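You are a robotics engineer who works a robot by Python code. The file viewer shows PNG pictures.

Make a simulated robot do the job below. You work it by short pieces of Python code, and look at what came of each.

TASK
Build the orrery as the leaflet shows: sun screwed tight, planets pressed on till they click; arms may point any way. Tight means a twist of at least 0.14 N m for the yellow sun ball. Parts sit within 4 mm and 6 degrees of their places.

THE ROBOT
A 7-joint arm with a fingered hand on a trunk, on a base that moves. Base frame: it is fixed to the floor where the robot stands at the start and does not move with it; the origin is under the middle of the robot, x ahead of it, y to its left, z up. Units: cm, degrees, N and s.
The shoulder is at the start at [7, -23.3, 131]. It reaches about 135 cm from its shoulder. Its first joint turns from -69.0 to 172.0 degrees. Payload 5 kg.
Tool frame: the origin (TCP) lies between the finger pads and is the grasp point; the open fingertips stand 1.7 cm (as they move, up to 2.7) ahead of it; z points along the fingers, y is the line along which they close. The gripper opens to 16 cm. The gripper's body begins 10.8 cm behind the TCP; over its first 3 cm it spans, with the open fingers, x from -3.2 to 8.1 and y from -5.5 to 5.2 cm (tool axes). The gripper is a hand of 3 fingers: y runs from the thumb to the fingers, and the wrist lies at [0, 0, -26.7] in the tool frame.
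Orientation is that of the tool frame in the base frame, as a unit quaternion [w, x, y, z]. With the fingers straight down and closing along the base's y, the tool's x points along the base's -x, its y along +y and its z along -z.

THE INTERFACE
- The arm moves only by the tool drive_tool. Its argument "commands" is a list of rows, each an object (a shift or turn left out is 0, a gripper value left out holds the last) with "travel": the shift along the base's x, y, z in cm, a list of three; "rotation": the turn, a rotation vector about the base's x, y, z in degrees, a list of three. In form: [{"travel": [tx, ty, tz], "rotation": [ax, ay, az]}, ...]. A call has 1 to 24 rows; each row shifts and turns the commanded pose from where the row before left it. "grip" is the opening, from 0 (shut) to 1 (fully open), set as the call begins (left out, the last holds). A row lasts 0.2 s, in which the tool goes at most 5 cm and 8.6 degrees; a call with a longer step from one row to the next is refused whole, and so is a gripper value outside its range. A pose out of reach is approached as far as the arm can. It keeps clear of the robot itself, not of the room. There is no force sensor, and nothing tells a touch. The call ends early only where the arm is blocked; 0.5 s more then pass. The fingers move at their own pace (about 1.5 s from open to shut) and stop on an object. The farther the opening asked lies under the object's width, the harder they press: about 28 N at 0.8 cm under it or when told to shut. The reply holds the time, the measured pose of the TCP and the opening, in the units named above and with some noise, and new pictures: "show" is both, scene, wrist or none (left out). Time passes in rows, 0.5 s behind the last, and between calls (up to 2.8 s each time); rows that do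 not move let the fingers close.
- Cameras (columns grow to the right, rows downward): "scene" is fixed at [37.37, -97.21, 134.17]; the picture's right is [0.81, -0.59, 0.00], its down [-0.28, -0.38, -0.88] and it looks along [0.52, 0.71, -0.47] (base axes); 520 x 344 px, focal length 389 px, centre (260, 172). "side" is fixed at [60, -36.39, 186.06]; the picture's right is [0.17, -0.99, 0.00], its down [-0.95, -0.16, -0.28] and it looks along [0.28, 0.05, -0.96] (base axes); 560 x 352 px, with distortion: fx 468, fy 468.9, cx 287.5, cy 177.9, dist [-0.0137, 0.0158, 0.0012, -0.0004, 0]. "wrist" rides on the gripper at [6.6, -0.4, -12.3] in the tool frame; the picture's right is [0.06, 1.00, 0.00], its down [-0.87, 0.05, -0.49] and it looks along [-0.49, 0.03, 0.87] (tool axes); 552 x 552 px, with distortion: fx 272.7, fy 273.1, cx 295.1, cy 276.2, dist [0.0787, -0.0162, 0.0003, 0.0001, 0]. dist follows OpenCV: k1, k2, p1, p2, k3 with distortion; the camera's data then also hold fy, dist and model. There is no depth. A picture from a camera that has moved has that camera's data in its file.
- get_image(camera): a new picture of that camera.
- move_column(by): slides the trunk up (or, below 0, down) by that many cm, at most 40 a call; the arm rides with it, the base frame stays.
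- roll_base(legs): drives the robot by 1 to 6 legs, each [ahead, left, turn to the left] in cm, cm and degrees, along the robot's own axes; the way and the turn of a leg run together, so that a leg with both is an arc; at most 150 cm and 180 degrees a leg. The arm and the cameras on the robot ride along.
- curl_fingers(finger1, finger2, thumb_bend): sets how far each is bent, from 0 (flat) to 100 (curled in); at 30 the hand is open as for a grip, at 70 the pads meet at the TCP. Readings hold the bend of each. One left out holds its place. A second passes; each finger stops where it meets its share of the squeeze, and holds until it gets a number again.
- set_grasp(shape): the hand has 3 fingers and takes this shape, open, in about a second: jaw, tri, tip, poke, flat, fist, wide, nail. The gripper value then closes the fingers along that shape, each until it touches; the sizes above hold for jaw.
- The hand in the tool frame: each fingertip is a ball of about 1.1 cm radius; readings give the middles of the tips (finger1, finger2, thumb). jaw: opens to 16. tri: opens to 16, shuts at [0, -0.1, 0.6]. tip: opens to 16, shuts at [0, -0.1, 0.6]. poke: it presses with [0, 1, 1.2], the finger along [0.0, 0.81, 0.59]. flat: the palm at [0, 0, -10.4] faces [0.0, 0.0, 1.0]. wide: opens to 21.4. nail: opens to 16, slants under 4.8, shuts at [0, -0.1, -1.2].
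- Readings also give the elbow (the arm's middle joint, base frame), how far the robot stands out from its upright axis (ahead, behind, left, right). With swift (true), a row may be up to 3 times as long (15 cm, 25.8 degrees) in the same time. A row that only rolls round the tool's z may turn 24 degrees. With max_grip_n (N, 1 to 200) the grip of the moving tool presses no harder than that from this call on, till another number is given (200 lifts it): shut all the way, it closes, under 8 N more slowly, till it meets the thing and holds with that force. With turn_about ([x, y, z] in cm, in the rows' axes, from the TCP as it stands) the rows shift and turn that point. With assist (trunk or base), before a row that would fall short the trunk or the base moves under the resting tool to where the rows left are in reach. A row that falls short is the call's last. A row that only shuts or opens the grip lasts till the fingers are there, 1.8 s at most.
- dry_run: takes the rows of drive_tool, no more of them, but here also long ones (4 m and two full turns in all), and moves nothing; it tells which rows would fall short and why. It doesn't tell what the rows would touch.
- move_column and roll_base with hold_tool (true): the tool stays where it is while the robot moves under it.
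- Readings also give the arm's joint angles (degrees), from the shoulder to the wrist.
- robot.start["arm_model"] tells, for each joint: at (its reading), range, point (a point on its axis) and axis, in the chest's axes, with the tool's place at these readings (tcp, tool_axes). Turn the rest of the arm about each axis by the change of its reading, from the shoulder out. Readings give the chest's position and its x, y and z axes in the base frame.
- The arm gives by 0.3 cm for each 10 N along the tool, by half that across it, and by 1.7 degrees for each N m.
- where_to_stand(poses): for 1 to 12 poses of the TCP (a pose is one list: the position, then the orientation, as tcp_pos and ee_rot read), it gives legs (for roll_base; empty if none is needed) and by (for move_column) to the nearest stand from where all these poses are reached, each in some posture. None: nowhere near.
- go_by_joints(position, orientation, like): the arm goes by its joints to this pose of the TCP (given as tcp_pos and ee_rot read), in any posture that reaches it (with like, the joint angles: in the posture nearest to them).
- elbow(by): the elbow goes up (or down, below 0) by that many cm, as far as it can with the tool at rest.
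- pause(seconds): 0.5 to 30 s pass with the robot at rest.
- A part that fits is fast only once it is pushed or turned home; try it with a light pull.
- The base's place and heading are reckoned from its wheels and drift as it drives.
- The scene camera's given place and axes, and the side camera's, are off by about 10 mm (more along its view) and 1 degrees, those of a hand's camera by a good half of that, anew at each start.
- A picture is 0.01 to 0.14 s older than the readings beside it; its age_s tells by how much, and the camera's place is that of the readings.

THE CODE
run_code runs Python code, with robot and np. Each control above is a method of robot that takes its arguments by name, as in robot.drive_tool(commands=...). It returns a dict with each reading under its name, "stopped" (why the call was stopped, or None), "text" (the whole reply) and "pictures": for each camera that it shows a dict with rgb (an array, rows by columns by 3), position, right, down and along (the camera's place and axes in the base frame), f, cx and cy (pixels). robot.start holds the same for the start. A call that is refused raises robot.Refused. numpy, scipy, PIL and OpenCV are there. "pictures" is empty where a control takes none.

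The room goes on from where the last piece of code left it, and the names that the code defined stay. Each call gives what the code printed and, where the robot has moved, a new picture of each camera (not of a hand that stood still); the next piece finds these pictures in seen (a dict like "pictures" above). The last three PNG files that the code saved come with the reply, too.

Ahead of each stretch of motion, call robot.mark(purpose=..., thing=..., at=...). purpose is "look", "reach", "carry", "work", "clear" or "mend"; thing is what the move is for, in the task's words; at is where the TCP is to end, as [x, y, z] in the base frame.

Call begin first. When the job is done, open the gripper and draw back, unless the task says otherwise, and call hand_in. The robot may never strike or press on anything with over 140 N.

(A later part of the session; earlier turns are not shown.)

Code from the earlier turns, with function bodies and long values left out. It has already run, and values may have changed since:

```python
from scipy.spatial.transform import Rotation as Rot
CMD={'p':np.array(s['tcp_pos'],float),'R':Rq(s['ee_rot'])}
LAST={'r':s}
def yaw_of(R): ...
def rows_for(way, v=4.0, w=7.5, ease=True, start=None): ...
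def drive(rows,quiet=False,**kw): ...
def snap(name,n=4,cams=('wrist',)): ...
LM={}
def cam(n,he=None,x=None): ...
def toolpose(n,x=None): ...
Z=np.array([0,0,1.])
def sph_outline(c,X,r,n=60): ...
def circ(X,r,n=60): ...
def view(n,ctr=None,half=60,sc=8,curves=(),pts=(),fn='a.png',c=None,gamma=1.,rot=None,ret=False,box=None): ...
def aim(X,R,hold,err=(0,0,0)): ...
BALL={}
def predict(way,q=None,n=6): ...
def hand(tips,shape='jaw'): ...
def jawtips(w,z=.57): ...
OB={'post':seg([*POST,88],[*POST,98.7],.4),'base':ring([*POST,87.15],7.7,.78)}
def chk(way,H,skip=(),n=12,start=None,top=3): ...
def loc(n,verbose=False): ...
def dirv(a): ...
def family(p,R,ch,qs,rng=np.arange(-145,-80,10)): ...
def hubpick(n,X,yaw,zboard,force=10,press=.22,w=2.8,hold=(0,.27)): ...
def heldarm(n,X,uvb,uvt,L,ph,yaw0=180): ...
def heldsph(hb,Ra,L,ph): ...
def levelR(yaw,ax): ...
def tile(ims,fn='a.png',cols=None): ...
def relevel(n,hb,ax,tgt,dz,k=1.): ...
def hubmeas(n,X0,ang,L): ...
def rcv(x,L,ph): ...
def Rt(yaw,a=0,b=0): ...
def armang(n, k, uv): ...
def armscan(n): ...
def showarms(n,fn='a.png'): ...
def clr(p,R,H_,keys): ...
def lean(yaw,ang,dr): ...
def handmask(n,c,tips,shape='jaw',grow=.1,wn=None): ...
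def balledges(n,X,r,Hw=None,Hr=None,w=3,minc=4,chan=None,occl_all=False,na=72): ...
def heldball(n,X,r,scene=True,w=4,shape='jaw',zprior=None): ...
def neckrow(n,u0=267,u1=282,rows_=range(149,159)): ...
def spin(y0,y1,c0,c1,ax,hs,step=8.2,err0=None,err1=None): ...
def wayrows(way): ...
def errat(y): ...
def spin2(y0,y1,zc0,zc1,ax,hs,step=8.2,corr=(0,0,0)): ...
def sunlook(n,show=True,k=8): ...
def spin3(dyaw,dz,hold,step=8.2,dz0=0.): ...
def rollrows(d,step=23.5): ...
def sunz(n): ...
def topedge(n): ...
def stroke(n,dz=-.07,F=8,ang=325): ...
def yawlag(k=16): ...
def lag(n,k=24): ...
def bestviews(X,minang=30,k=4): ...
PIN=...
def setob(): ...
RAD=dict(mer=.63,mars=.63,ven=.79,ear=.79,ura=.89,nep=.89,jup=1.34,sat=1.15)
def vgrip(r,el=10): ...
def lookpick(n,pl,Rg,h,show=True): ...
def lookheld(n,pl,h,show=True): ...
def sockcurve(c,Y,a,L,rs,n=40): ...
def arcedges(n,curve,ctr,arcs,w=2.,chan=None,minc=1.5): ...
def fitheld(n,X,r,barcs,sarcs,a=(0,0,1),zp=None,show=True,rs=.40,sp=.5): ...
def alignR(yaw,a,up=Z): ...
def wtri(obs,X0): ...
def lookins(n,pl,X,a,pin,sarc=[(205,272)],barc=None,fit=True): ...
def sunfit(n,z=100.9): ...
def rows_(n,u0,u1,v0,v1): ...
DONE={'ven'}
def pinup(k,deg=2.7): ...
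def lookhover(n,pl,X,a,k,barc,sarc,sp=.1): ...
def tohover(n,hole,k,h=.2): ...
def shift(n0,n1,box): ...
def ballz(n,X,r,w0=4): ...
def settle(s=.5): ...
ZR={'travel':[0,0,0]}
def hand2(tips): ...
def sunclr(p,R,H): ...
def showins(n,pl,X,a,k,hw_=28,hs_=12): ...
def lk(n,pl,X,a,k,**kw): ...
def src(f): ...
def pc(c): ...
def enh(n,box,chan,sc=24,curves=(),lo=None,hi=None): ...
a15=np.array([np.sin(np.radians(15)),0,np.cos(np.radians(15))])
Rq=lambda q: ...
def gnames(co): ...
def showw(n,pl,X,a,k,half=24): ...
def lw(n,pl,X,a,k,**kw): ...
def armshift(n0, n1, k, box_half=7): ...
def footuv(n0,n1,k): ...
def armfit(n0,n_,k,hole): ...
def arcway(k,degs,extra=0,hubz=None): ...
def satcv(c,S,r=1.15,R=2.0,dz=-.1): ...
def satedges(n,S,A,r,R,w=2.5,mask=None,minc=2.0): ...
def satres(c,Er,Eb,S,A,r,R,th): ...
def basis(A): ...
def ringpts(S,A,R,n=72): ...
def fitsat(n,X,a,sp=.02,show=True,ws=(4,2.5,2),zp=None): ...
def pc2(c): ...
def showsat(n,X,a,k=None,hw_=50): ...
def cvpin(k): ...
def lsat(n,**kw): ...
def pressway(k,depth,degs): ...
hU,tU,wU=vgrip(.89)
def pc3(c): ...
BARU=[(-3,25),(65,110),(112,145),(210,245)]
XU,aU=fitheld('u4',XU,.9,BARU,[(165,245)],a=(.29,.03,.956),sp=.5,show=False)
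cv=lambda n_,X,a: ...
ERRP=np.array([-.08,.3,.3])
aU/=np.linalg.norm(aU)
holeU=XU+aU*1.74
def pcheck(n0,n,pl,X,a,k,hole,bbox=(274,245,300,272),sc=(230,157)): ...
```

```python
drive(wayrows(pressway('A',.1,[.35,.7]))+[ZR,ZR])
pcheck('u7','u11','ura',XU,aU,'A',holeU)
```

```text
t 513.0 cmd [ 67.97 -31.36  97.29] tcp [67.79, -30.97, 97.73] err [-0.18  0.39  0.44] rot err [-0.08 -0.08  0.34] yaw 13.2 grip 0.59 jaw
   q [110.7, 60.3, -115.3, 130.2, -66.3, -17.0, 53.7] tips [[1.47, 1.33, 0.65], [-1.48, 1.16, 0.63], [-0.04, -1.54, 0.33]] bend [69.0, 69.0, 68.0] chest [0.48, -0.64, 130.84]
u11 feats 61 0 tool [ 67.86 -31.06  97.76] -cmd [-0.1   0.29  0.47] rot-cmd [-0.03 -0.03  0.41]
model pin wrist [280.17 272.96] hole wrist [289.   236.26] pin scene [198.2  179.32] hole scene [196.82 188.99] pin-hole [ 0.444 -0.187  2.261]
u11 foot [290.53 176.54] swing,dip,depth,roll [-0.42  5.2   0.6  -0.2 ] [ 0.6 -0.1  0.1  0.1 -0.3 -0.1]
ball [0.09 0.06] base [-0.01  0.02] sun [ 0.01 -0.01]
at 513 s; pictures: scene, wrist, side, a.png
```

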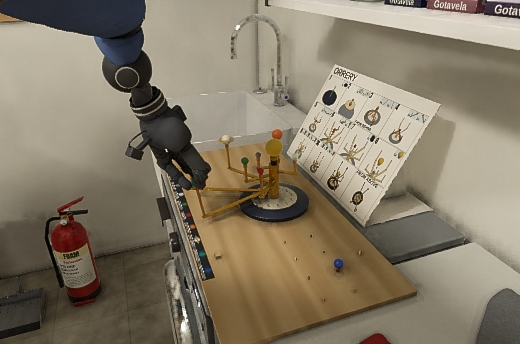

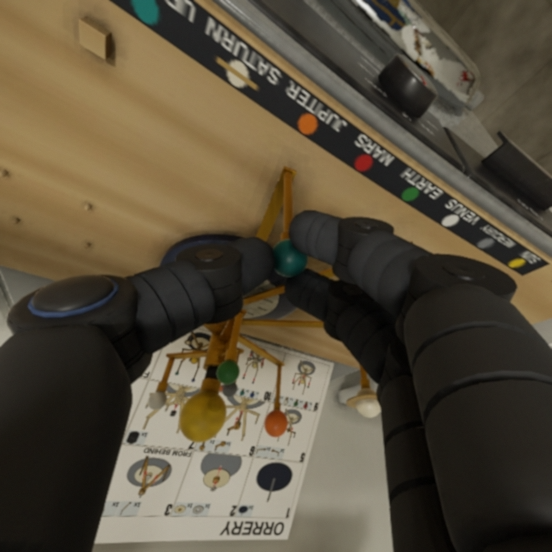

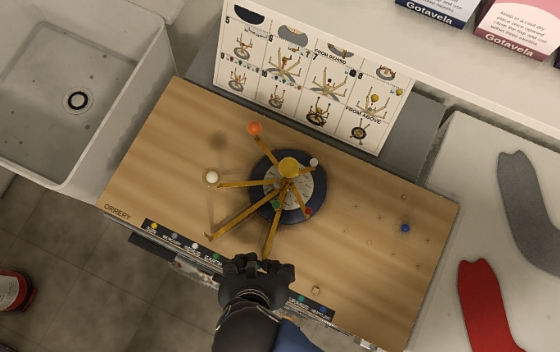

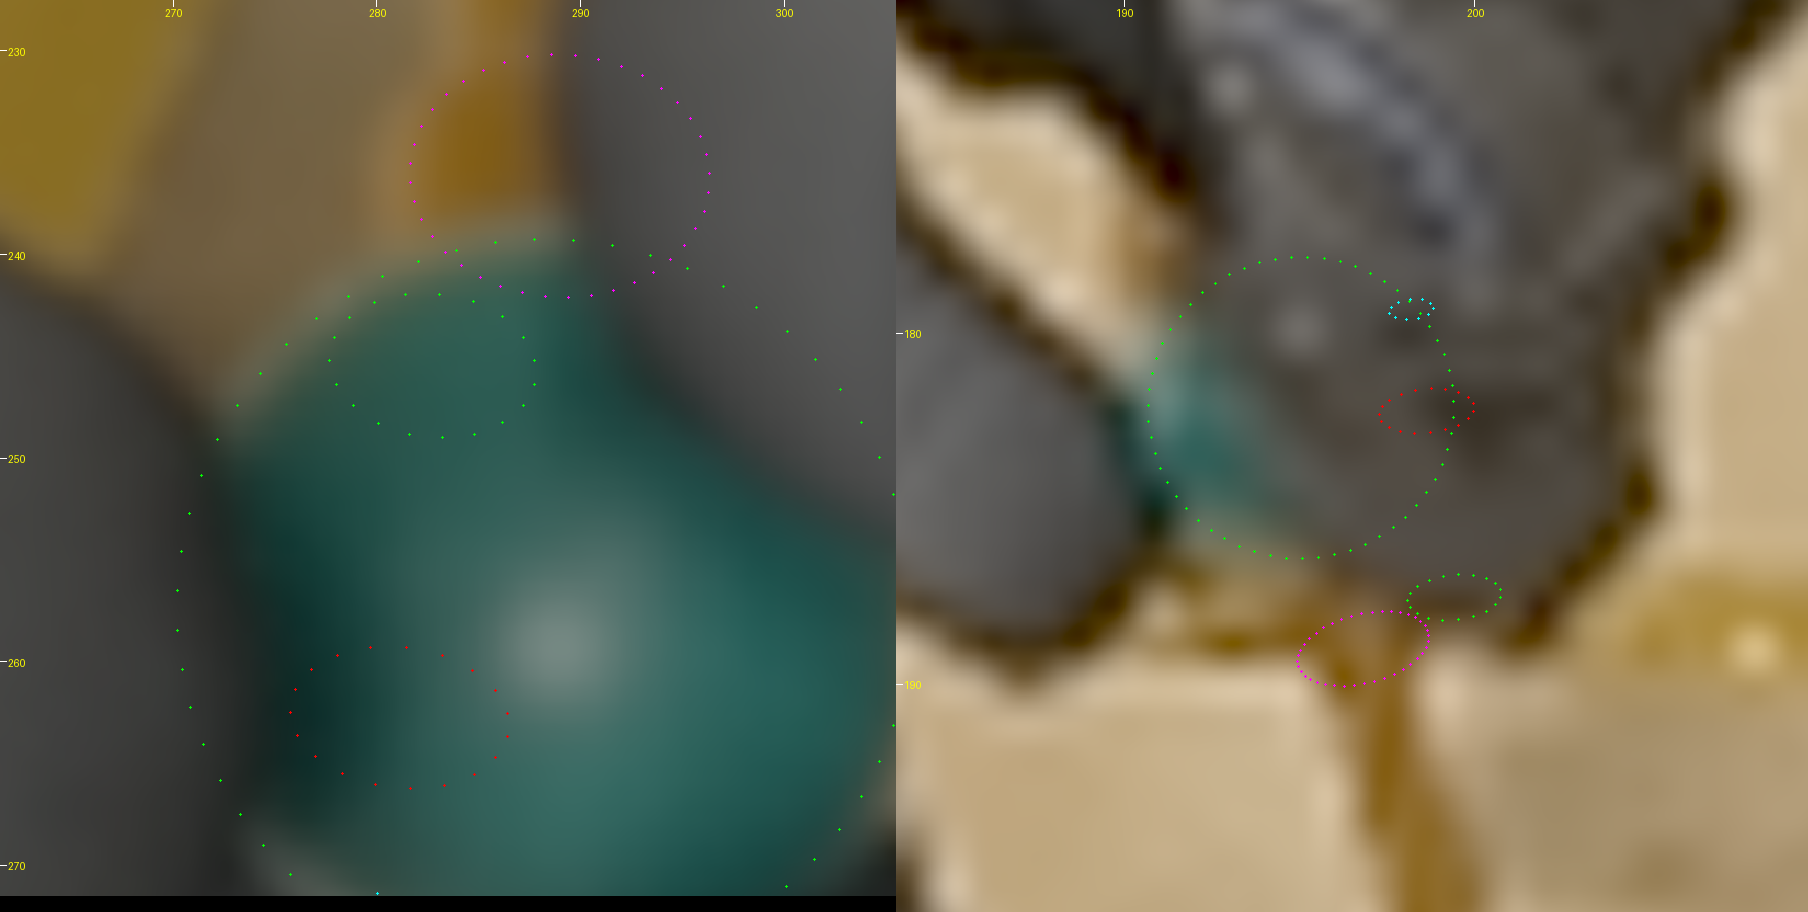

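```python
way=arcway('A',[-2,-5,-8,-10.5,-12],extra=.35)
chk([(p_+ERRP,R__) for p_,R__ in way],hand(LAST['r']['fingertips']),skip=('risA','armA'))
robot.mark(purpose='work',thing='light pull on Uranus to check the click',at=[float(x) for x in way[-1][0]])
drive(wayrows(way)+[ZR,ZR])
d=lw('u12','ura',XU,aU,'A',half=22)
print('ball',shift('u7','u12',(274,245,300,272)),'base',shift('u7_scene','u12_scene',(240,200,310,225)),'sun',shift('u7_scene','u12_scene',(264,140,284,166)))
tile([view(n_+'_scene',(204,188),half=30,sc=10.4,gamma=.7,ret=True) for n_ in('u7','u11','u12')],fn='b.png')
```

```text
-> [ 68.1 -31.1  98.3] [('risD', 8.17), ('ear', 8.71), ('risH', 9.23)]
 -> [ 68.5 -31.1  99.4] [('risD', 8.19), ('ear', 8.3), ('risH', 8.92)]
 -> [ 69.  -31.2 100.4] [('ear', 7.93), ('risD', 8.48), ('risH', 8.66)]
 -> [ 69.4 -31.3 101.2] [('ear', 7.66), ('risH', 8.49), ('risD', 8.86)]
 -> [ 69.6 -31.3 101.7] [('ear', 7.53), ('risH', 8.42), ('mars', 9.18)]
t 514.5 cmd [ 69.71 -31.61 101.43] tcp [69.69, -31.43, 101.65] err [-0.02  0.18  0.22] rot err [-0.23 -0.12  0.24] yaw 11.8 grip 0.58 jaw
   q [113.8, 56.9, -113.1, 121.4, -71.8, 1.0, 51.4] tips [[1.47, 1.33, 0.65], [-1.48, 1.16, 0.63], [-0.04, -1.54, 0.33]] bend [69.0, 69.0, 68.0] chest [0.45, -0.66, 131.05]
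u12 feats 80 0 tool [ 69.69 -31.37 101.73] -cmd [-0.02  0.25  0.3 ] rot-cmd [-0.2  -0.23  0.24]
model pin wrist [293.31 207.88] hole wrist [289.   236.26] pin scene [198.2  179.32] hole scene [201.24 171.21] pin-hole [-0.846  0.047 -1.663]
ball [-0.2 -0.8] base [-0.    0.01] sun [0.05 0.01]
at 515 s; pictures: scene, wrist, side, a.png, b.png
```

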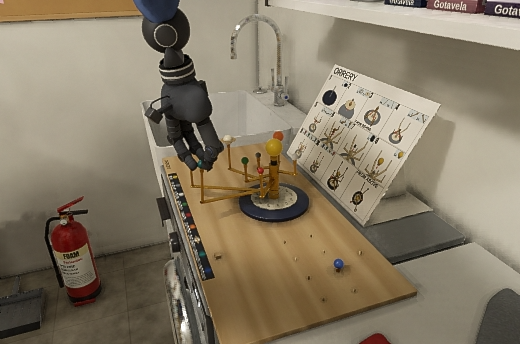

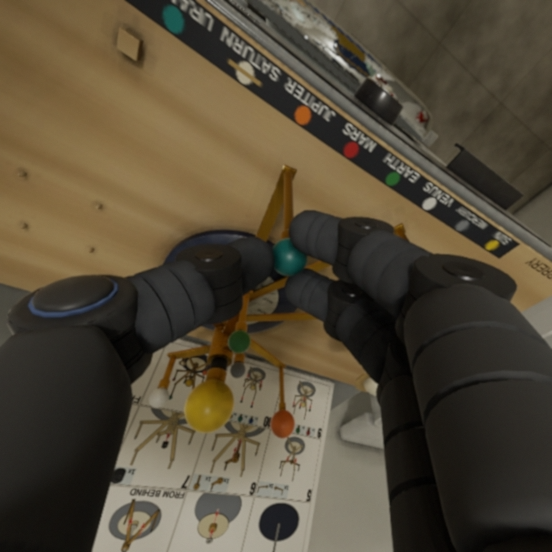

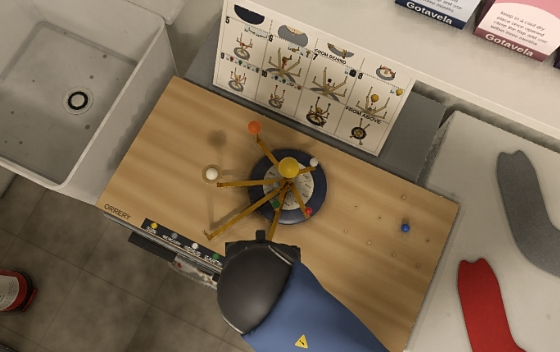

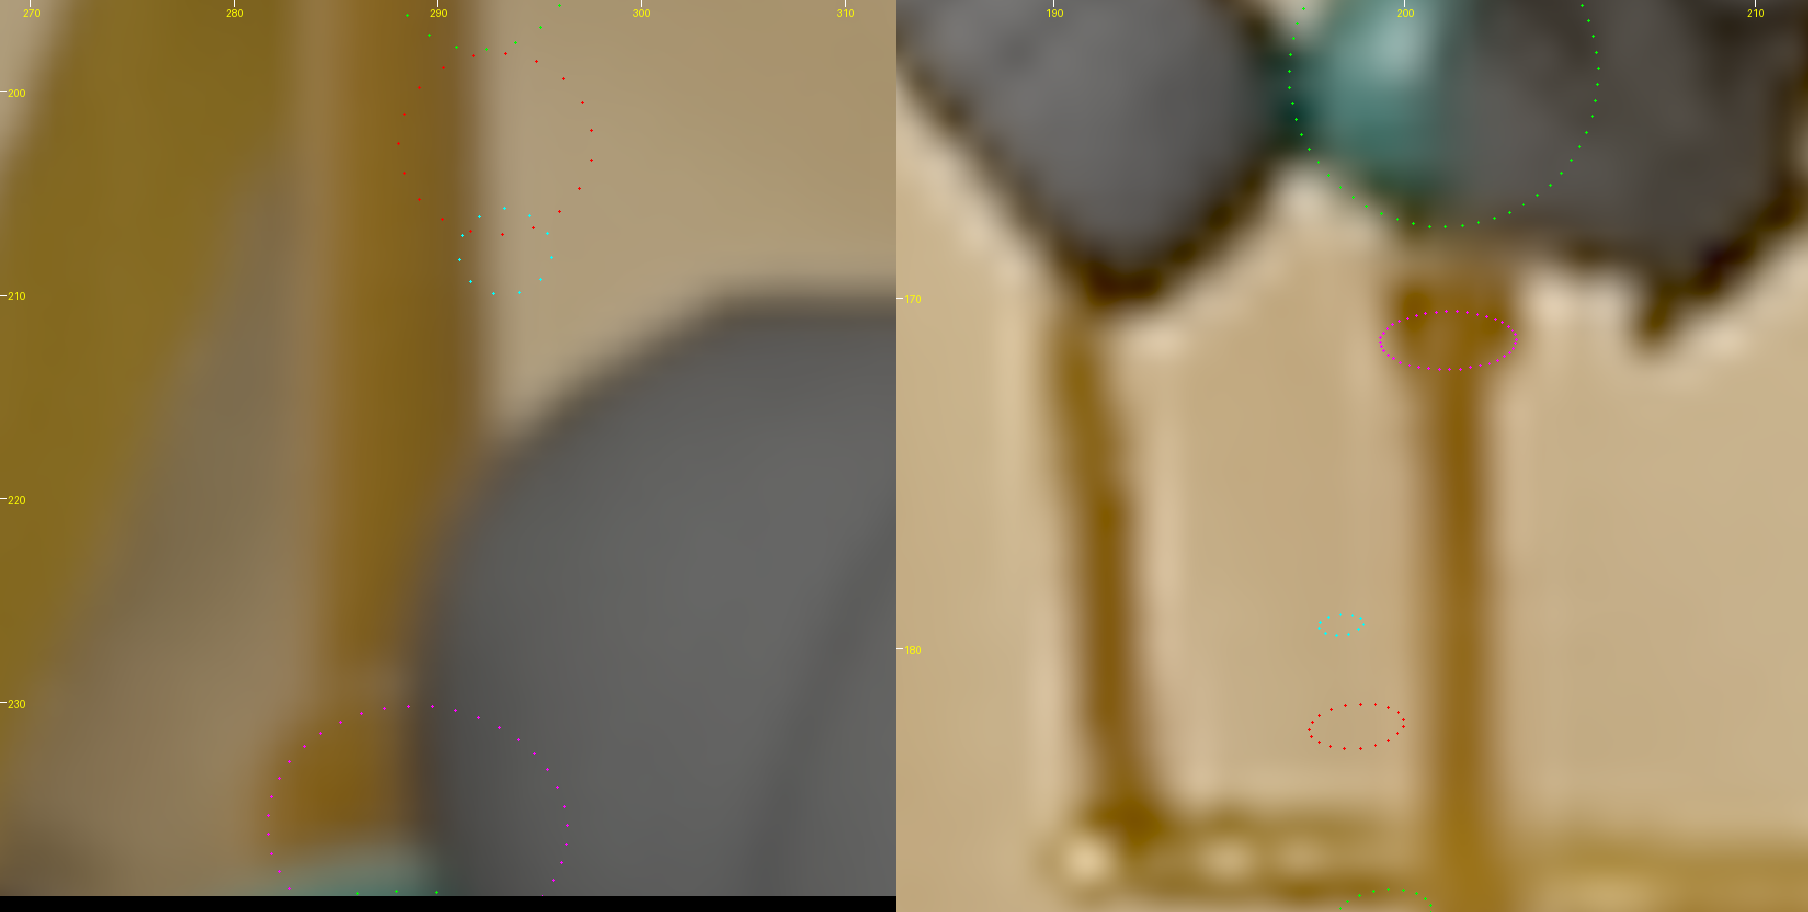

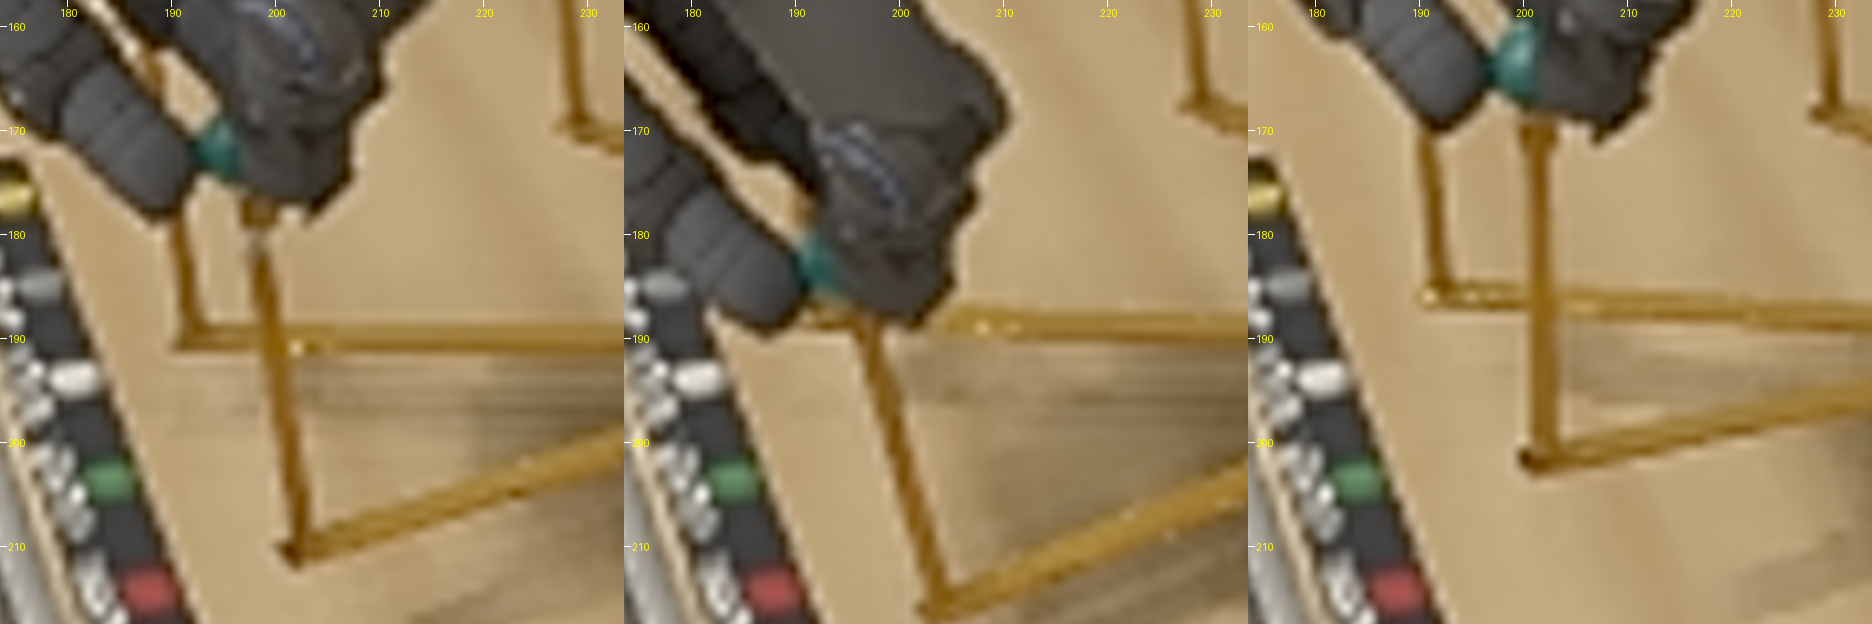

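```python
DONE.add('ura'); URA=PIN['A']+pinup('A')*(1.74-.62); OB['ura']=np.array([[*URA,.9]])
pl='nep'; RAD['nep']=.9; hN=np.array([0,.34,.88])
Rg=alignR(8,a15); ERRP=np.array([-.03,.12,.3])
ph=aim(LM['nep']+[0,0,2.4],Rg,hN,ERRP)
w0=arcway('A',[3.3,6.6],extra=-.25); P1,R1=w0[-1]
w1=[(P1+Z*.7,R1),(P1+[0,0,2.2],R1),(P1+[0,-.8,3.6],R1)]
w2=[(P1+[1.2,-6,4.2],R1),(np.array([74,-48,102.]),Rg),(np.array([80.3,-58,96.]),Rg),(ph+[0,0,1.6],Rg),(ph,Rg)]
Hh=hand(jawtips(wU+1.4))
chk([(p_+[-.05,.22,.3],R__) for p_,R__ in w0+w1+w2+[(ph-Z*2.4,Rg)]],Hh,top=4); predict(w1+w2)
```

```text
-> [ 69.1 -31.3 100.6] [('ura', 0.4), ('risA', 1.9), ('ear', 7.69), ('risD', 8.44)]
 -> [ 68.6 -31.2  99.4] [('ura', 0.35), ('risA', 1.38), ('armA', 7.73), ('risD', 7.96)]
 -> [ 68.6 -31.2 100.1] [('ura', 0.48), ('risA', 1.41), ('armA', 7.79), ('risD', 7.98)]
 -> [ 68.6 -31.2 101.6] [('ura', 0.59), ('risA', 1.86), ('risD', 8.36), ('armA', 8.52)]
 -> [ 68.6 -32.  103. ] [('ura', 1.3), ('risA', 2.96), ('ear', 8.76), ('risD', 9.25)]
 -> [ 69.8 -37.2 103.6] [('ura', 2.0), ('risA', 3.91), ('mars', 8.01), ('ear', 8.25)]
 -> [ 74.  -47.8 102.3] [('ura', 4.64), ('mars', 5.58), ('risA', 6.27), ('risE', 6.62)]
 -> [ 80.2 -57.8  96.3] [('nep', 5.72), ('mars', 6.69), ('risE', 7.72), ('armE', 10.62)]
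 -> [ 81.5 -59.9  92.9] [('nep', 2.62), ('mars', 12.21), ('risE', 12.86), ('armE', 14.46)]
 -> [ 81.5 -59.9  91.3] [('nep', 1.38), ('base', 13.98), ('mars', 13.99), ('risE', 14.37)]
 -> [ 81.5 -59.9  88.9] [('nep', 0.49), ('base', 13.23), ('mars', 14.17), ('risE', 14.39)]
[ 68.6 -31.5  99.8] 12 q [ 112.   59. -114.  126.  -69.   -8.   53.] err 0.0 shelf 28.5
[ 68.6 -31.5 101.3] 12 q [ 114.   60. -113.  127.  -70.   -7.   53.] err 0.0 shelf 31.7
[ 68.6 -32.3 102.7] 12 q [ 115.   60. -113.  126.  -71.   -5.   53.] err 0.0 shelf 31.2
[ 69.8 -37.5 103.3] 12 q [ 116.   65. -113.  123.  -71.   -4.   45.] err 0.0 shelf 28.6
[ 74. -48. 102.] 8 q [ 115.   67. -115.  111.  -73.   -0.   35.] err 0.0 shelf 21.0
[ 80.3 -58.   96. ] 8 q [ 110.   67. -118.   95.  -66.    2.   20.] err 0.0 shelf 13.1
[ 81.5 -60.1  92.6] 8 q [ 107.   66. -119.   92.  -62.    2.   18.] err 0.0 shelf 12.2
[ 81.5 -60.1  91. ] 8 q [ 106.   66. -120.   91.  -61.    2.   18.] err 0.0 shelf 12.2
at 515 s; pictures: none, as the robot has not moved
```

```python
robot.mark(purpose='clear',thing='Uranus',at=[float(x) for x in w1[-1][0]])
drive(wayrows(w0),quiet=True)
drive([ZR,ZR]+wayrows(w1),grip=float((wU+1.4)/16),max_grip_n=3,quiet=True)
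robot.mark(purpose='reach',thing='Neptune',at=[float(x) for x in ph])
drive(rows_for(w2,v=4.2)+[ZR])
d,Y=lookpick('v1','nep',Rg,hN)
snap('v1',24,('side','scene'))
def pc4(c): return [sph_outline(c,URA,.9,30),circ(PIN['D'],.13,8),circ(PIN['D']-pinup('D')*.7,.28,10)]
tile([view('v1_scene',box=(180,125,310,220),sc=9,gamma=.8,ret=True,curves=pc4(cam('v1_scene'))),view('v1_side',box=(195,115,325,270),sc=5.5,gamma=.8,ret=True,curves=pc4(cam('v1_side')))],fn='b.png')
```

```text
t 520.3 cmd [ 81.52 -60.07  91.01] tcp [81.32, -59.88, 91.12] err [-0.2   0.19  0.11] rot err [-0.25 -0.22  0.18] yaw 8.3 grip 2.33 jaw
   q [106.8, 66.0, -119.8, 92.4, -60.9, 0.9, 18.0] tips [[1.48, 2.28, 0.63], [-1.5, 2.24, 0.6], [0.02, -2.3, 0.48]] bend [64.0, 64.0, 64.0] chest [0.4, -0.86, 131.1]
v1 feats 35 1 tool [ 81.38 -59.86  91.17] -cmd [-0.14  0.21  0.17] rot-cmd [-0.14 -0.34  0.08]
v1 ball in tool [0.518 0.239 3.071] world [ 81.657 -59.591  88.075] n [72, 72] err 0.01
ball - hold point [ 0.093 -0.096 -2.25 ] LM [ 81.67 -59.59  88.06]
at 520 s; pictures: scene, wrist, side, a.png, b.png
```

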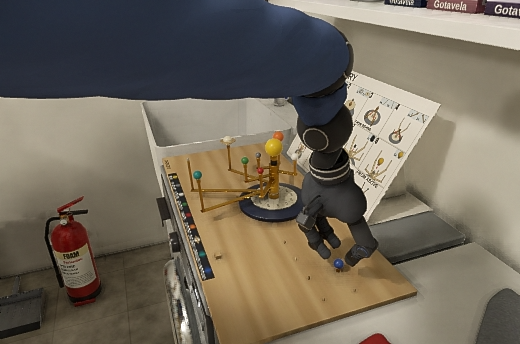

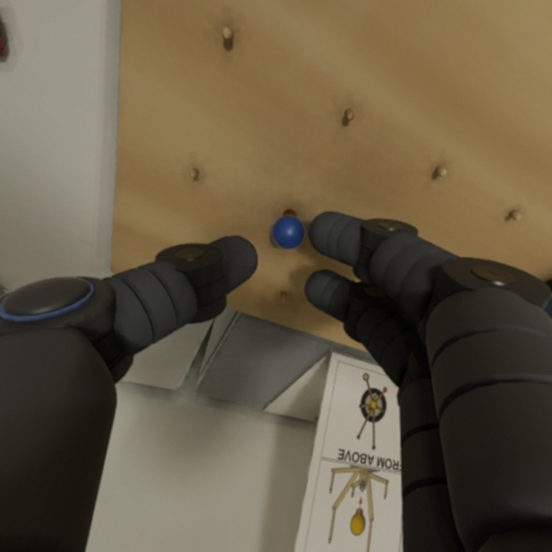

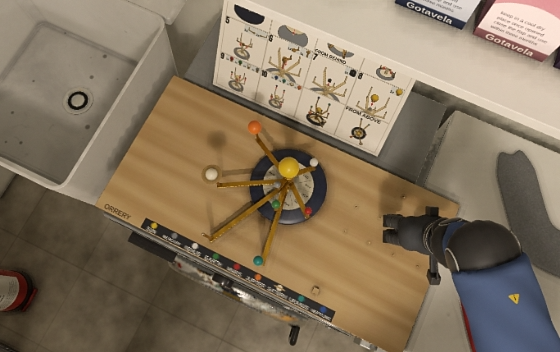

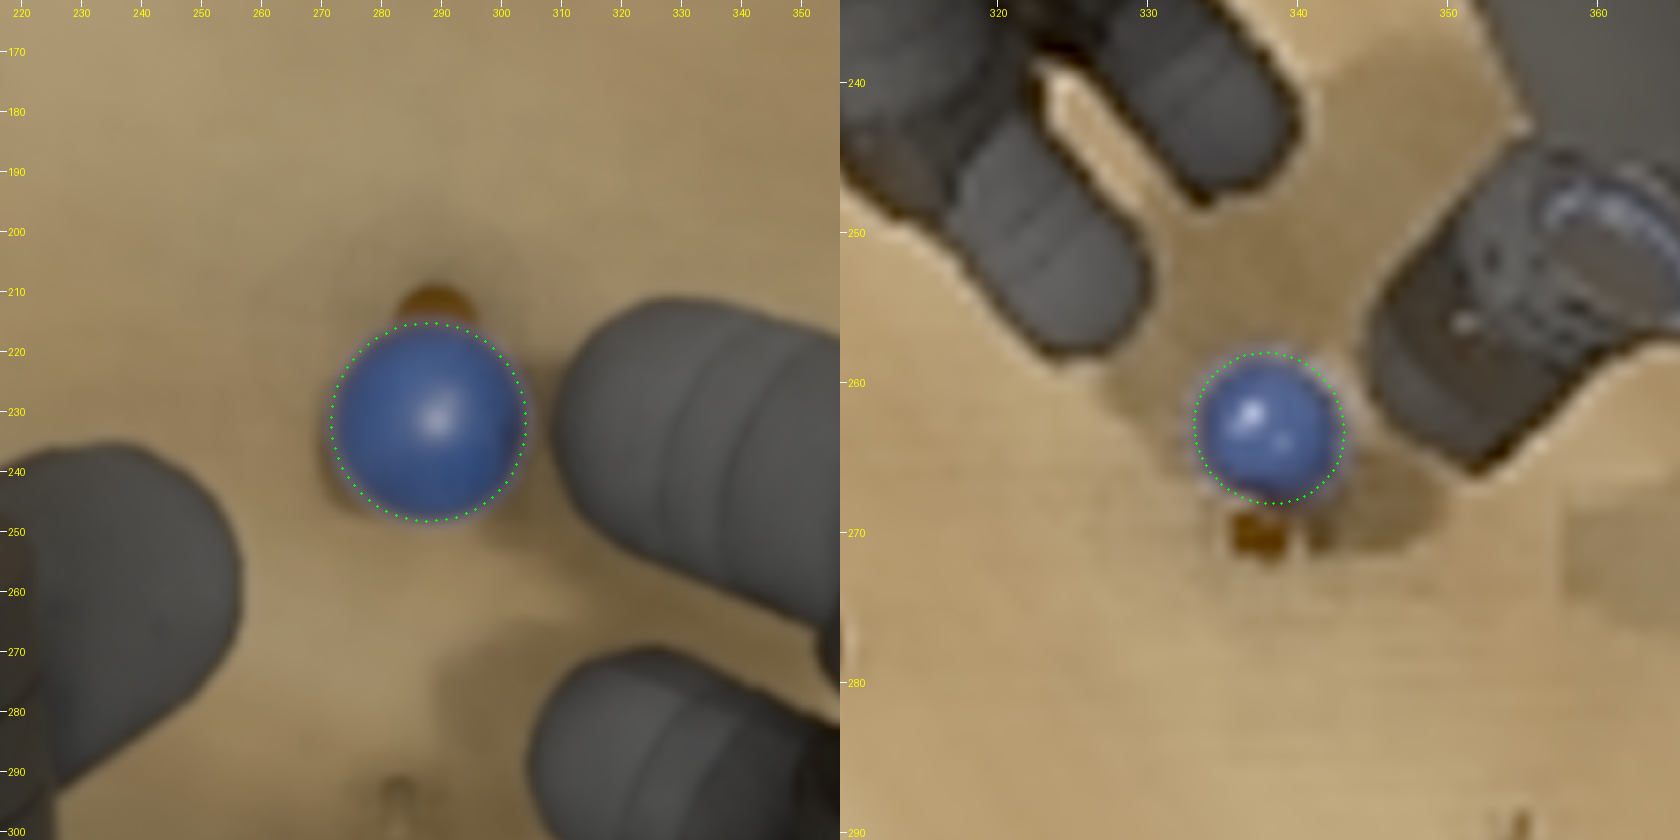

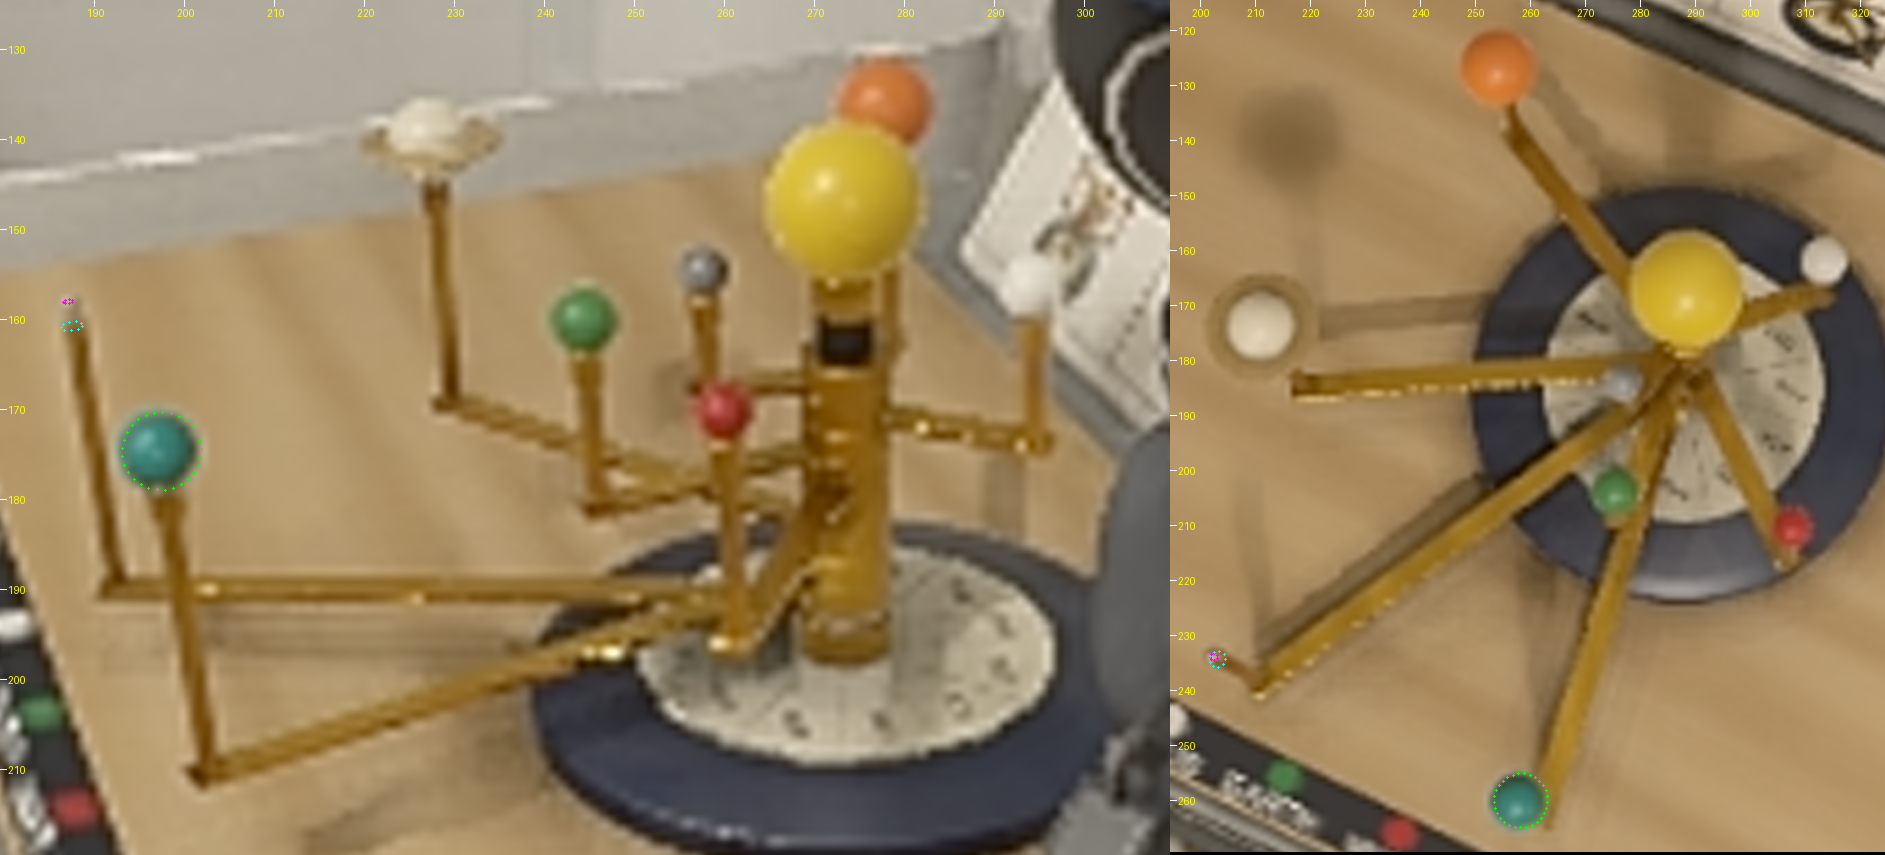

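```python
dd=np.array([.07,-.09,-2.3])
drive(wayrows([(CMD['p']+dd*[.6,.6,.35],Rg),(CMD['p']+dd*[1,1,.75],Rg),(CMD['p']+dd,Rg)])+[ZR,ZR])
d,Y=lookpick('v2','nep',Rg,hN)
XN,aN=fitheld('v2',toolpose('v2')[1].inv().apply(LM['nep']-toolpose('v2')[0]),.9,[(0,240),(300,360)],[(215,325)],a=a15,sp=.5,show=False)
```

```text
t 521.4 cmd [ 81.59 -60.16  88.71] tcp [81.52, -59.96, 88.81] err [-0.07  0.2   0.1 ] rot err [-0.25 -0.22  0.18] yaw 8.3 grip 2.33 jaw
   q [104.7, 65.8, -119.8, 91.6, -59.0, 0.3, 17.6] tips [[1.48, 2.28, 0.63], [-1.5, 2.24, 0.6], [0.02, -2.3, 0.48]] bend [64.0, 64.0, 64.0] chest [0.42, -0.86, 131.1]
v2 feats 30 1 tool [ 81.51 -60.02  88.88] -cmd [-0.08  0.14  0.17] rot-cmd [-0.2  -0.35  0.16]
v2 ball in tool [0.097 0.403 0.671] world [ 81.537 -59.613  88.209] n [72, 72] err 0.007
ball - hold point [-0.157  0.041  0.176] LM [ 81.67 -59.59  88.06]
v2 ball [0.014 0.411 0.854] r 0.913 axis [ 0.255 -0.015  0.967] hole [0.458 0.386 2.536] n 100 25 err 0.008 0.004
at 521 s; pictures: scene, wrist, side, a.png
```

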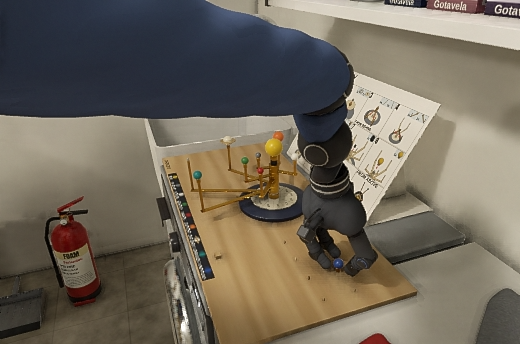

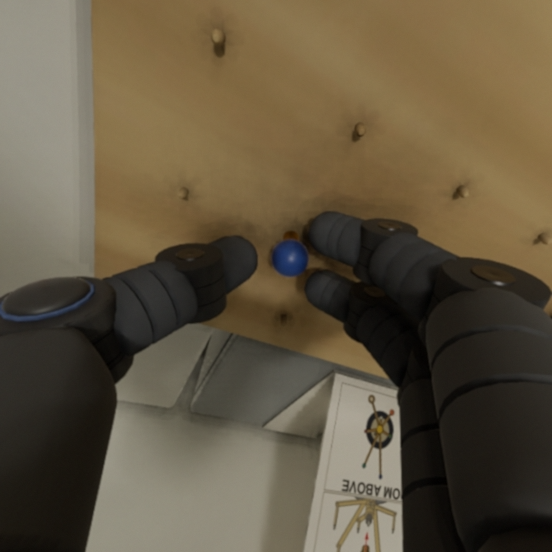

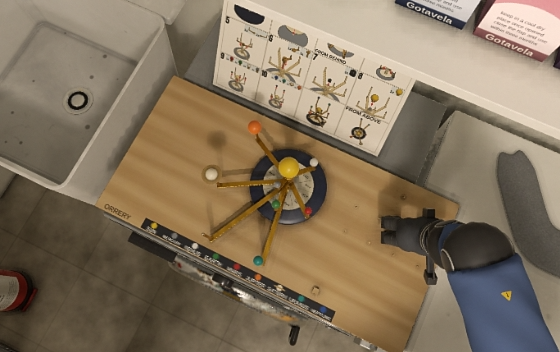

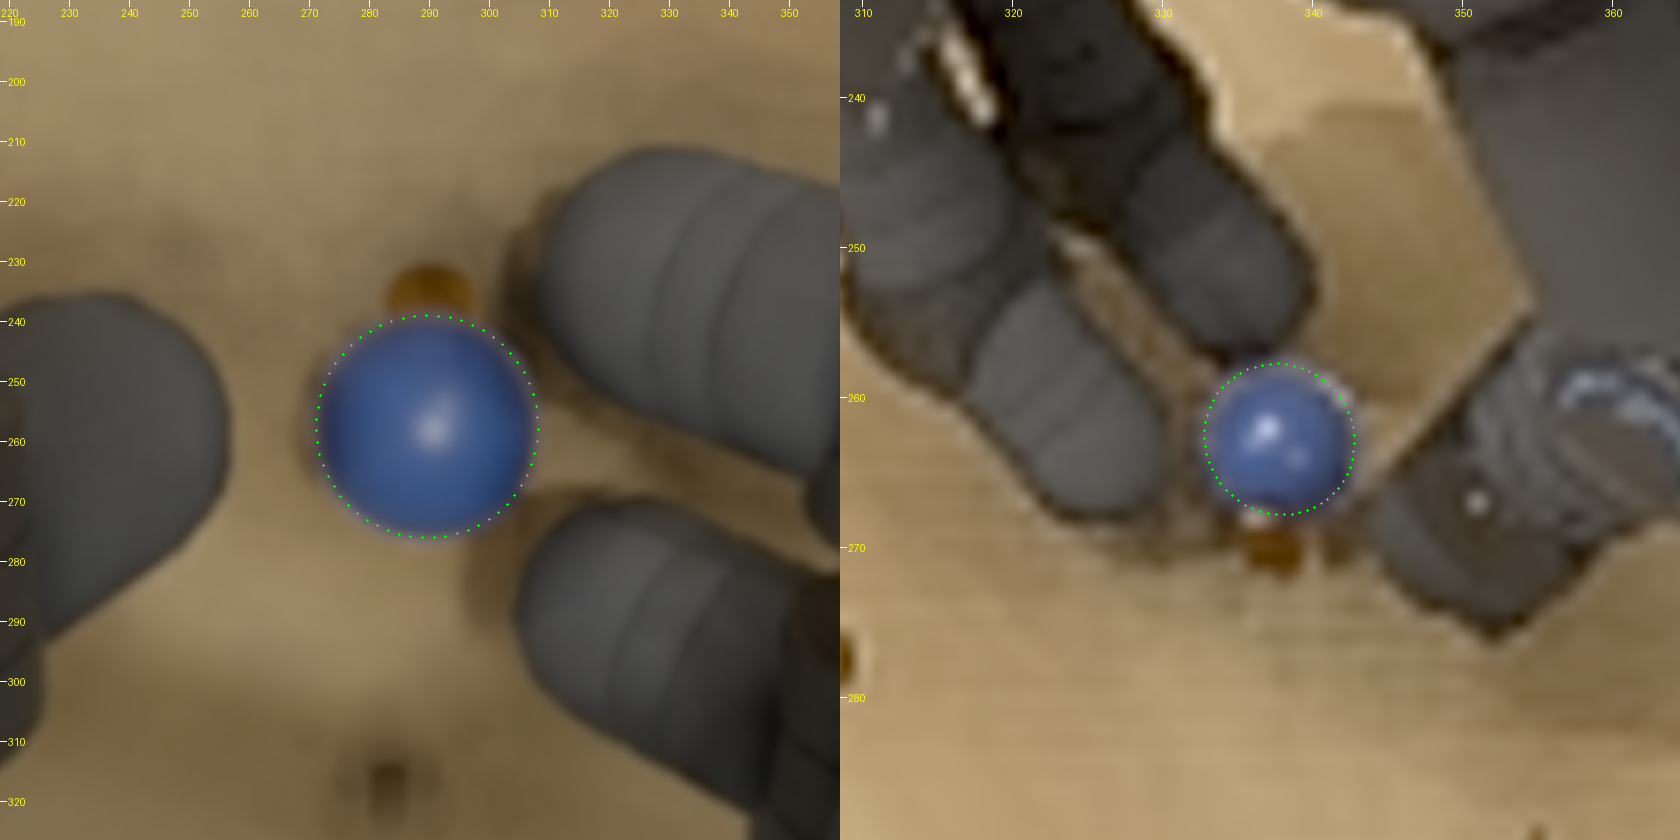

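```python
drive([ZR],grip=.25/16,max_grip_n=4)
snap('v3',10,('wrist',))
ok=0.4<LAST['r']['grip_width']<1.1
print('shift on closing',shift('v2','v3',(276,245,300,272)),ok)
if ok:
    BALL.pop('nep',None); OB.pop('nep',None)
    robot.mark(purpose='carry',thing='Neptune',at=[float(x) for x in PIN['D']+[0,0,2.2]])
    drive([{'travel':[0,0,z]} for z in(.4,.8,1.2,1.0)]+[ZR,ZR])
    snap('v4',16,('wrist',)); snap('v4',30,('scene',)); loc('v4')
    XN,aN=fitheld('v4',[.0,.36,.86],.9,BARU,[(165,245)],a=(.26,.0,.965),sp=.5,show=False)
    p,R_=toolpose('v4')
    tile([view('v4',box=(266,224,312,280),sc=16,gamma=.6,ret=True,curves=cv('v4',XN,aN)),view('v4_scene',p+R_.apply(XN+aN*.8),half=10,sc=44,gamma=.6,ret=True,curves=[sph_outline(cam('v4_scene'),p+R_.apply(XN),.9),sockcurve(cam('v4_scene'),p+R_.apply(XN),R_.apply(aN),1.74,.4)])])
```

```text
t 522.9 cmd [ 81.59 -60.16  88.71] tcp [81.55, -60.02, 88.88] err [-0.04  0.14  0.17] rot err [-0.25 -0.22  0.18] yaw 8.3 grip 0.59 jaw
   q [104.6, 65.7, -119.8, 91.5, -59.0, 0.3, 17.6] tips [[1.54, 1.46, 0.59], [-1.48, 1.36, 0.65], [-0.03, -1.41, 0.46]] bend [68.0, 68.0, 68.0] chest [0.41, -0.86, 131.1]
shift on closing [-0.    0.78] True
t 524.3 cmd [ 81.59 -60.16  92.11] tcp [81.45, -59.97, 92.28] err [-0.14  0.19  0.17] rot err [-0.25 -0.22  0.18] yaw 8.3 grip 0.62 jaw
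   q [108.6, 66.0, -120.6, 92.6, -61.7, 1.5, 18.2] tips [[1.48, 1.43, 0.67], [-1.48, 1.36, 0.65], [-0.03, -1.41, 0.46]] bend [68.0, 68.0, 68.0] chest [0.52, -0.76, 130.86]
v4 feats 15 0 tool [ 81.46 -59.99  92.38] -cmd [-0.13  0.18  0.27] rot-cmd [-0.18 -0.25  0.16]
v4 ball [-0.036  0.391  0.86 ] r 0.898 axis [ 0.26  -0.027  0.965] hole [0.416 0.343 2.539] n 48 22 err 0.008 0.005
at 524 s; pictures: scene, wrist, side, a.png
```

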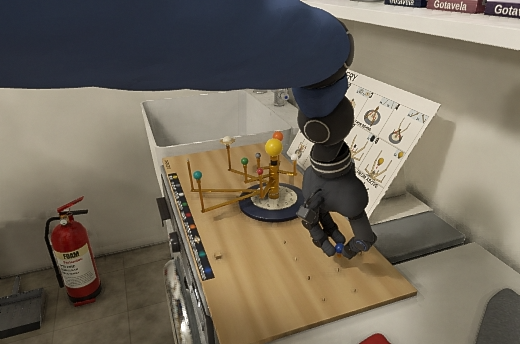

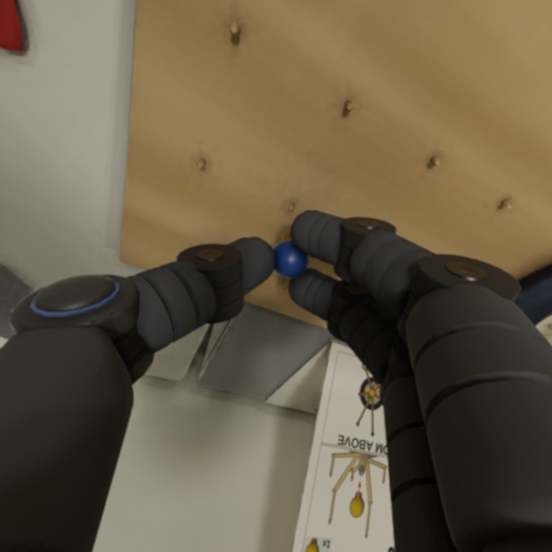

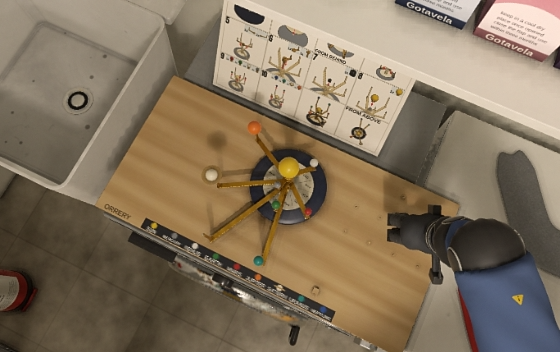

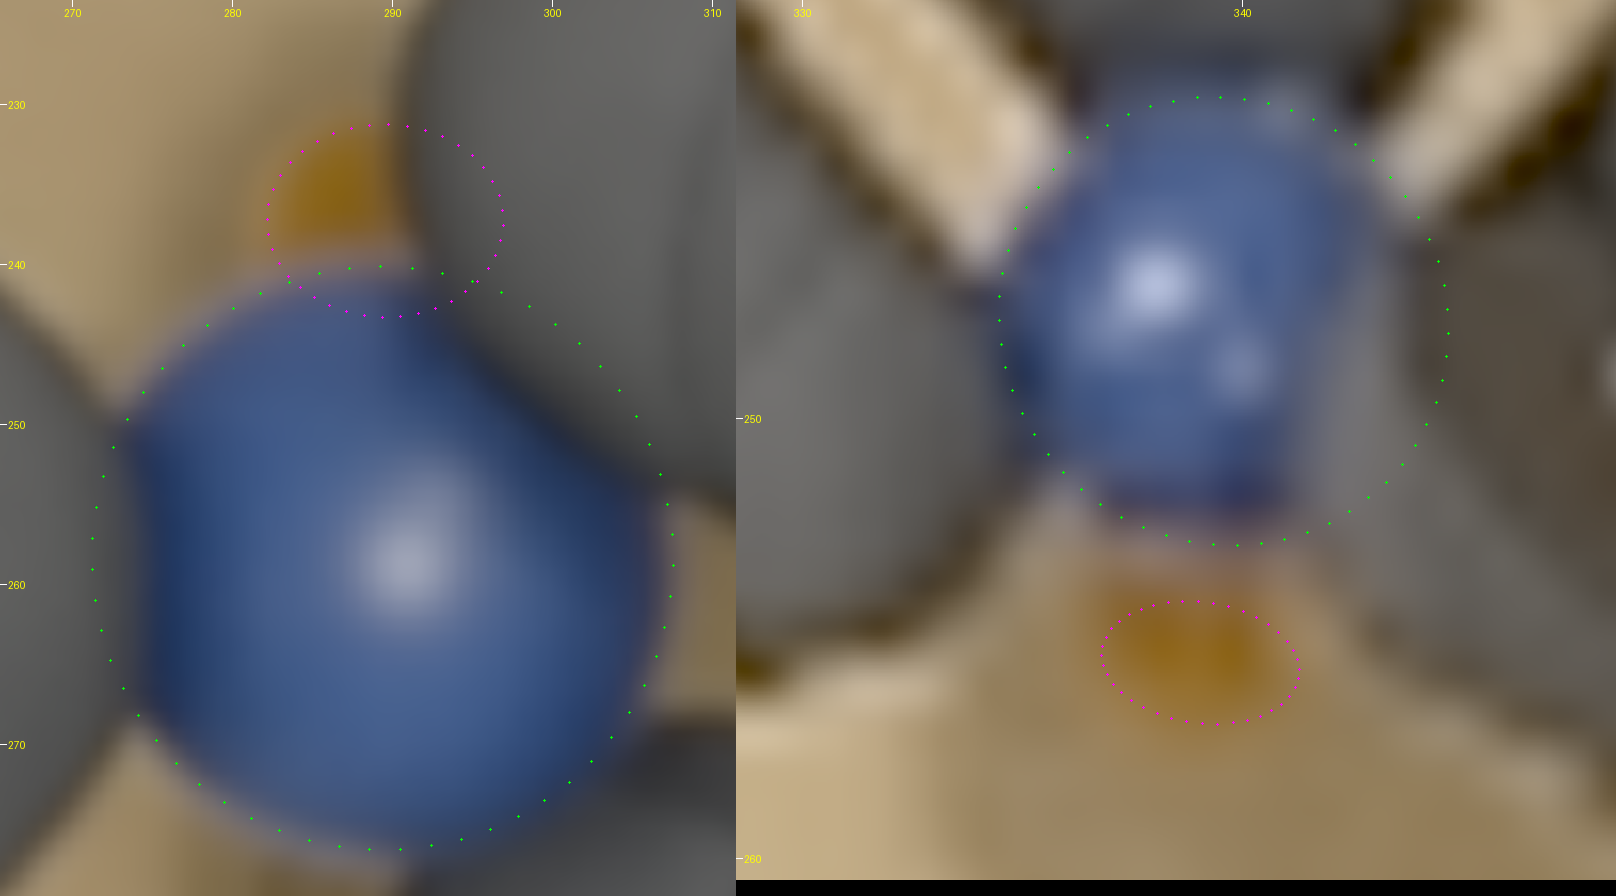

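```python
import inspect
holeN=np.array(XN)+np.array(aN)*1.74
RD=alignR(12,aN,pinup('D')); ERRP=np.array([-.08,.25,.3])
ph=aim(PIN['D']+[0,0,1.6]+RD.apply([0,.3,0]),RD,holeN,ERRP)
print(ph, yaw_of(RD), RD.as_matrix().round(3))
r=LAST['r']; print({k:v for k,v in r.items() if k not in('pictures','text')})
tips=jawtips(1.7)
HH=np.r_[hand(tips),[[*XN,.9],[*(np.array(XN)+np.array(aN)*1.4),.45]]]
R0=CMD['R']
def slerp(Ra,Rb,a): return Rot.from_rotvec(a*(Rb*Ra.inv()).as_rotvec())*Ra
way=[(np.array([80.3,-57.5,98.5]),slerp(R0,RD,.15)),(np.array([77.5,-48,104.5]),slerp(R0,RD,.4)),(np.array([74,-32,105.3]),slerp(R0,RD,.75)),(ph+[.2,-2.2,2.2],RD),(ph,RD)]
chk(way,HH); predict(way)
snap('w0',16,('scene','side'))
tile([view('w0_scene',PIN['D']-[0,0,1],half=16,sc=28,gamma=.6,ret=True,curves=cvpin('D')),view('w0_side',PIN['D']-[0,0,1],half=16,sc=28,gamma=.6,ret=True,curves=cvpin('D'))])
```

```text
[ 71.777 -19.695 100.975] 12.420439448210358 [[-0.936 -0.212  0.281]
 [-0.206  0.977  0.049]
 [-0.285 -0.012 -0.958]]
{'stopped': None, 't': 524.3, 'tcp_pos': [81.45, -59.97, 92.28], 'ee_rot': [0.132, -0.071, 0.989, 0.007], 'grip_width': 0.62, 'shape': 'jaw', 'bend': [68.0, 68.0, 68.0], 'fingertips': [[1.48, 1.43, 0.67], [-1.48, 1.36, 0.65], [-0.03, -1.41, 0.46]], 'joint angles': [108.6, 66.0, -120.6, 92.6, -61.7, 1.5, 18.2], 'elbow': [32.01, -73.42, 137.34], "joints allow a turn about the tool's z of": [160.0, -190.0], 'trunk travel left (down, up)': [-70.0, 24.0], 'robot x, y, heading': [-0.15, -0.13, -0.2], 'stands out': [84.2, 28.0, 28.0, 83.1], 'chest position': [0.52, -0.76, 130.86], 'chest axes': [[1.0, 0.0, -0.0039], [0.0, 1.0, 0.006], [0.0039, -0.006, 1.0]]}
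 -> [ 80.3 -57.5  98.5] [('mars', 12.57), ('risE', 13.4), ('base', 14.8)]
 -> [ 77.5 -48.  104.5] [('mars', 7.08), ('risE', 8.31), ('sun', 11.55)]
 -> [ 74.  -32.  105.3] [('mars', 3.86), ('ura', 4.8), ('risE', 5.17)]
 -> [ 72.  -21.9 103.2] [('risD', 3.83), ('ura', 4.67), ('ear', 5.75)]
 -> [ 71.8 -19.7 101. ] [('risD', 1.09), ('ura', 6.83), ('sat', 7.6)]
[ 80.3 -57.5  98.5] 9 q [ 113.   67. -119.   96.  -67.    3.   21.] err 0.0 shelf 12.5
[ 77.5 -48.  104.5] 10 q [ 117.   64. -116.  107.  -72.    2.   32.] err 0.0 shelf 13.5
[ 74.  -32.  105.3] 11 q [ 116.   55. -113.  118.  -72.   -0.   51.] err 0.0 shelf 18.8
[ 72.  -21.9 103.2] 12 q [ 114.   46. -112.  123.  -71.   -4.   62.] err 0.0 shelf 26.2
[ 71.8 -19.7 101. ] 12 q [ 112.   44. -112.  123.  -70.   -6.   65.] err 0.0 shelf 30.6
at 524 s; pictures: a.png
```

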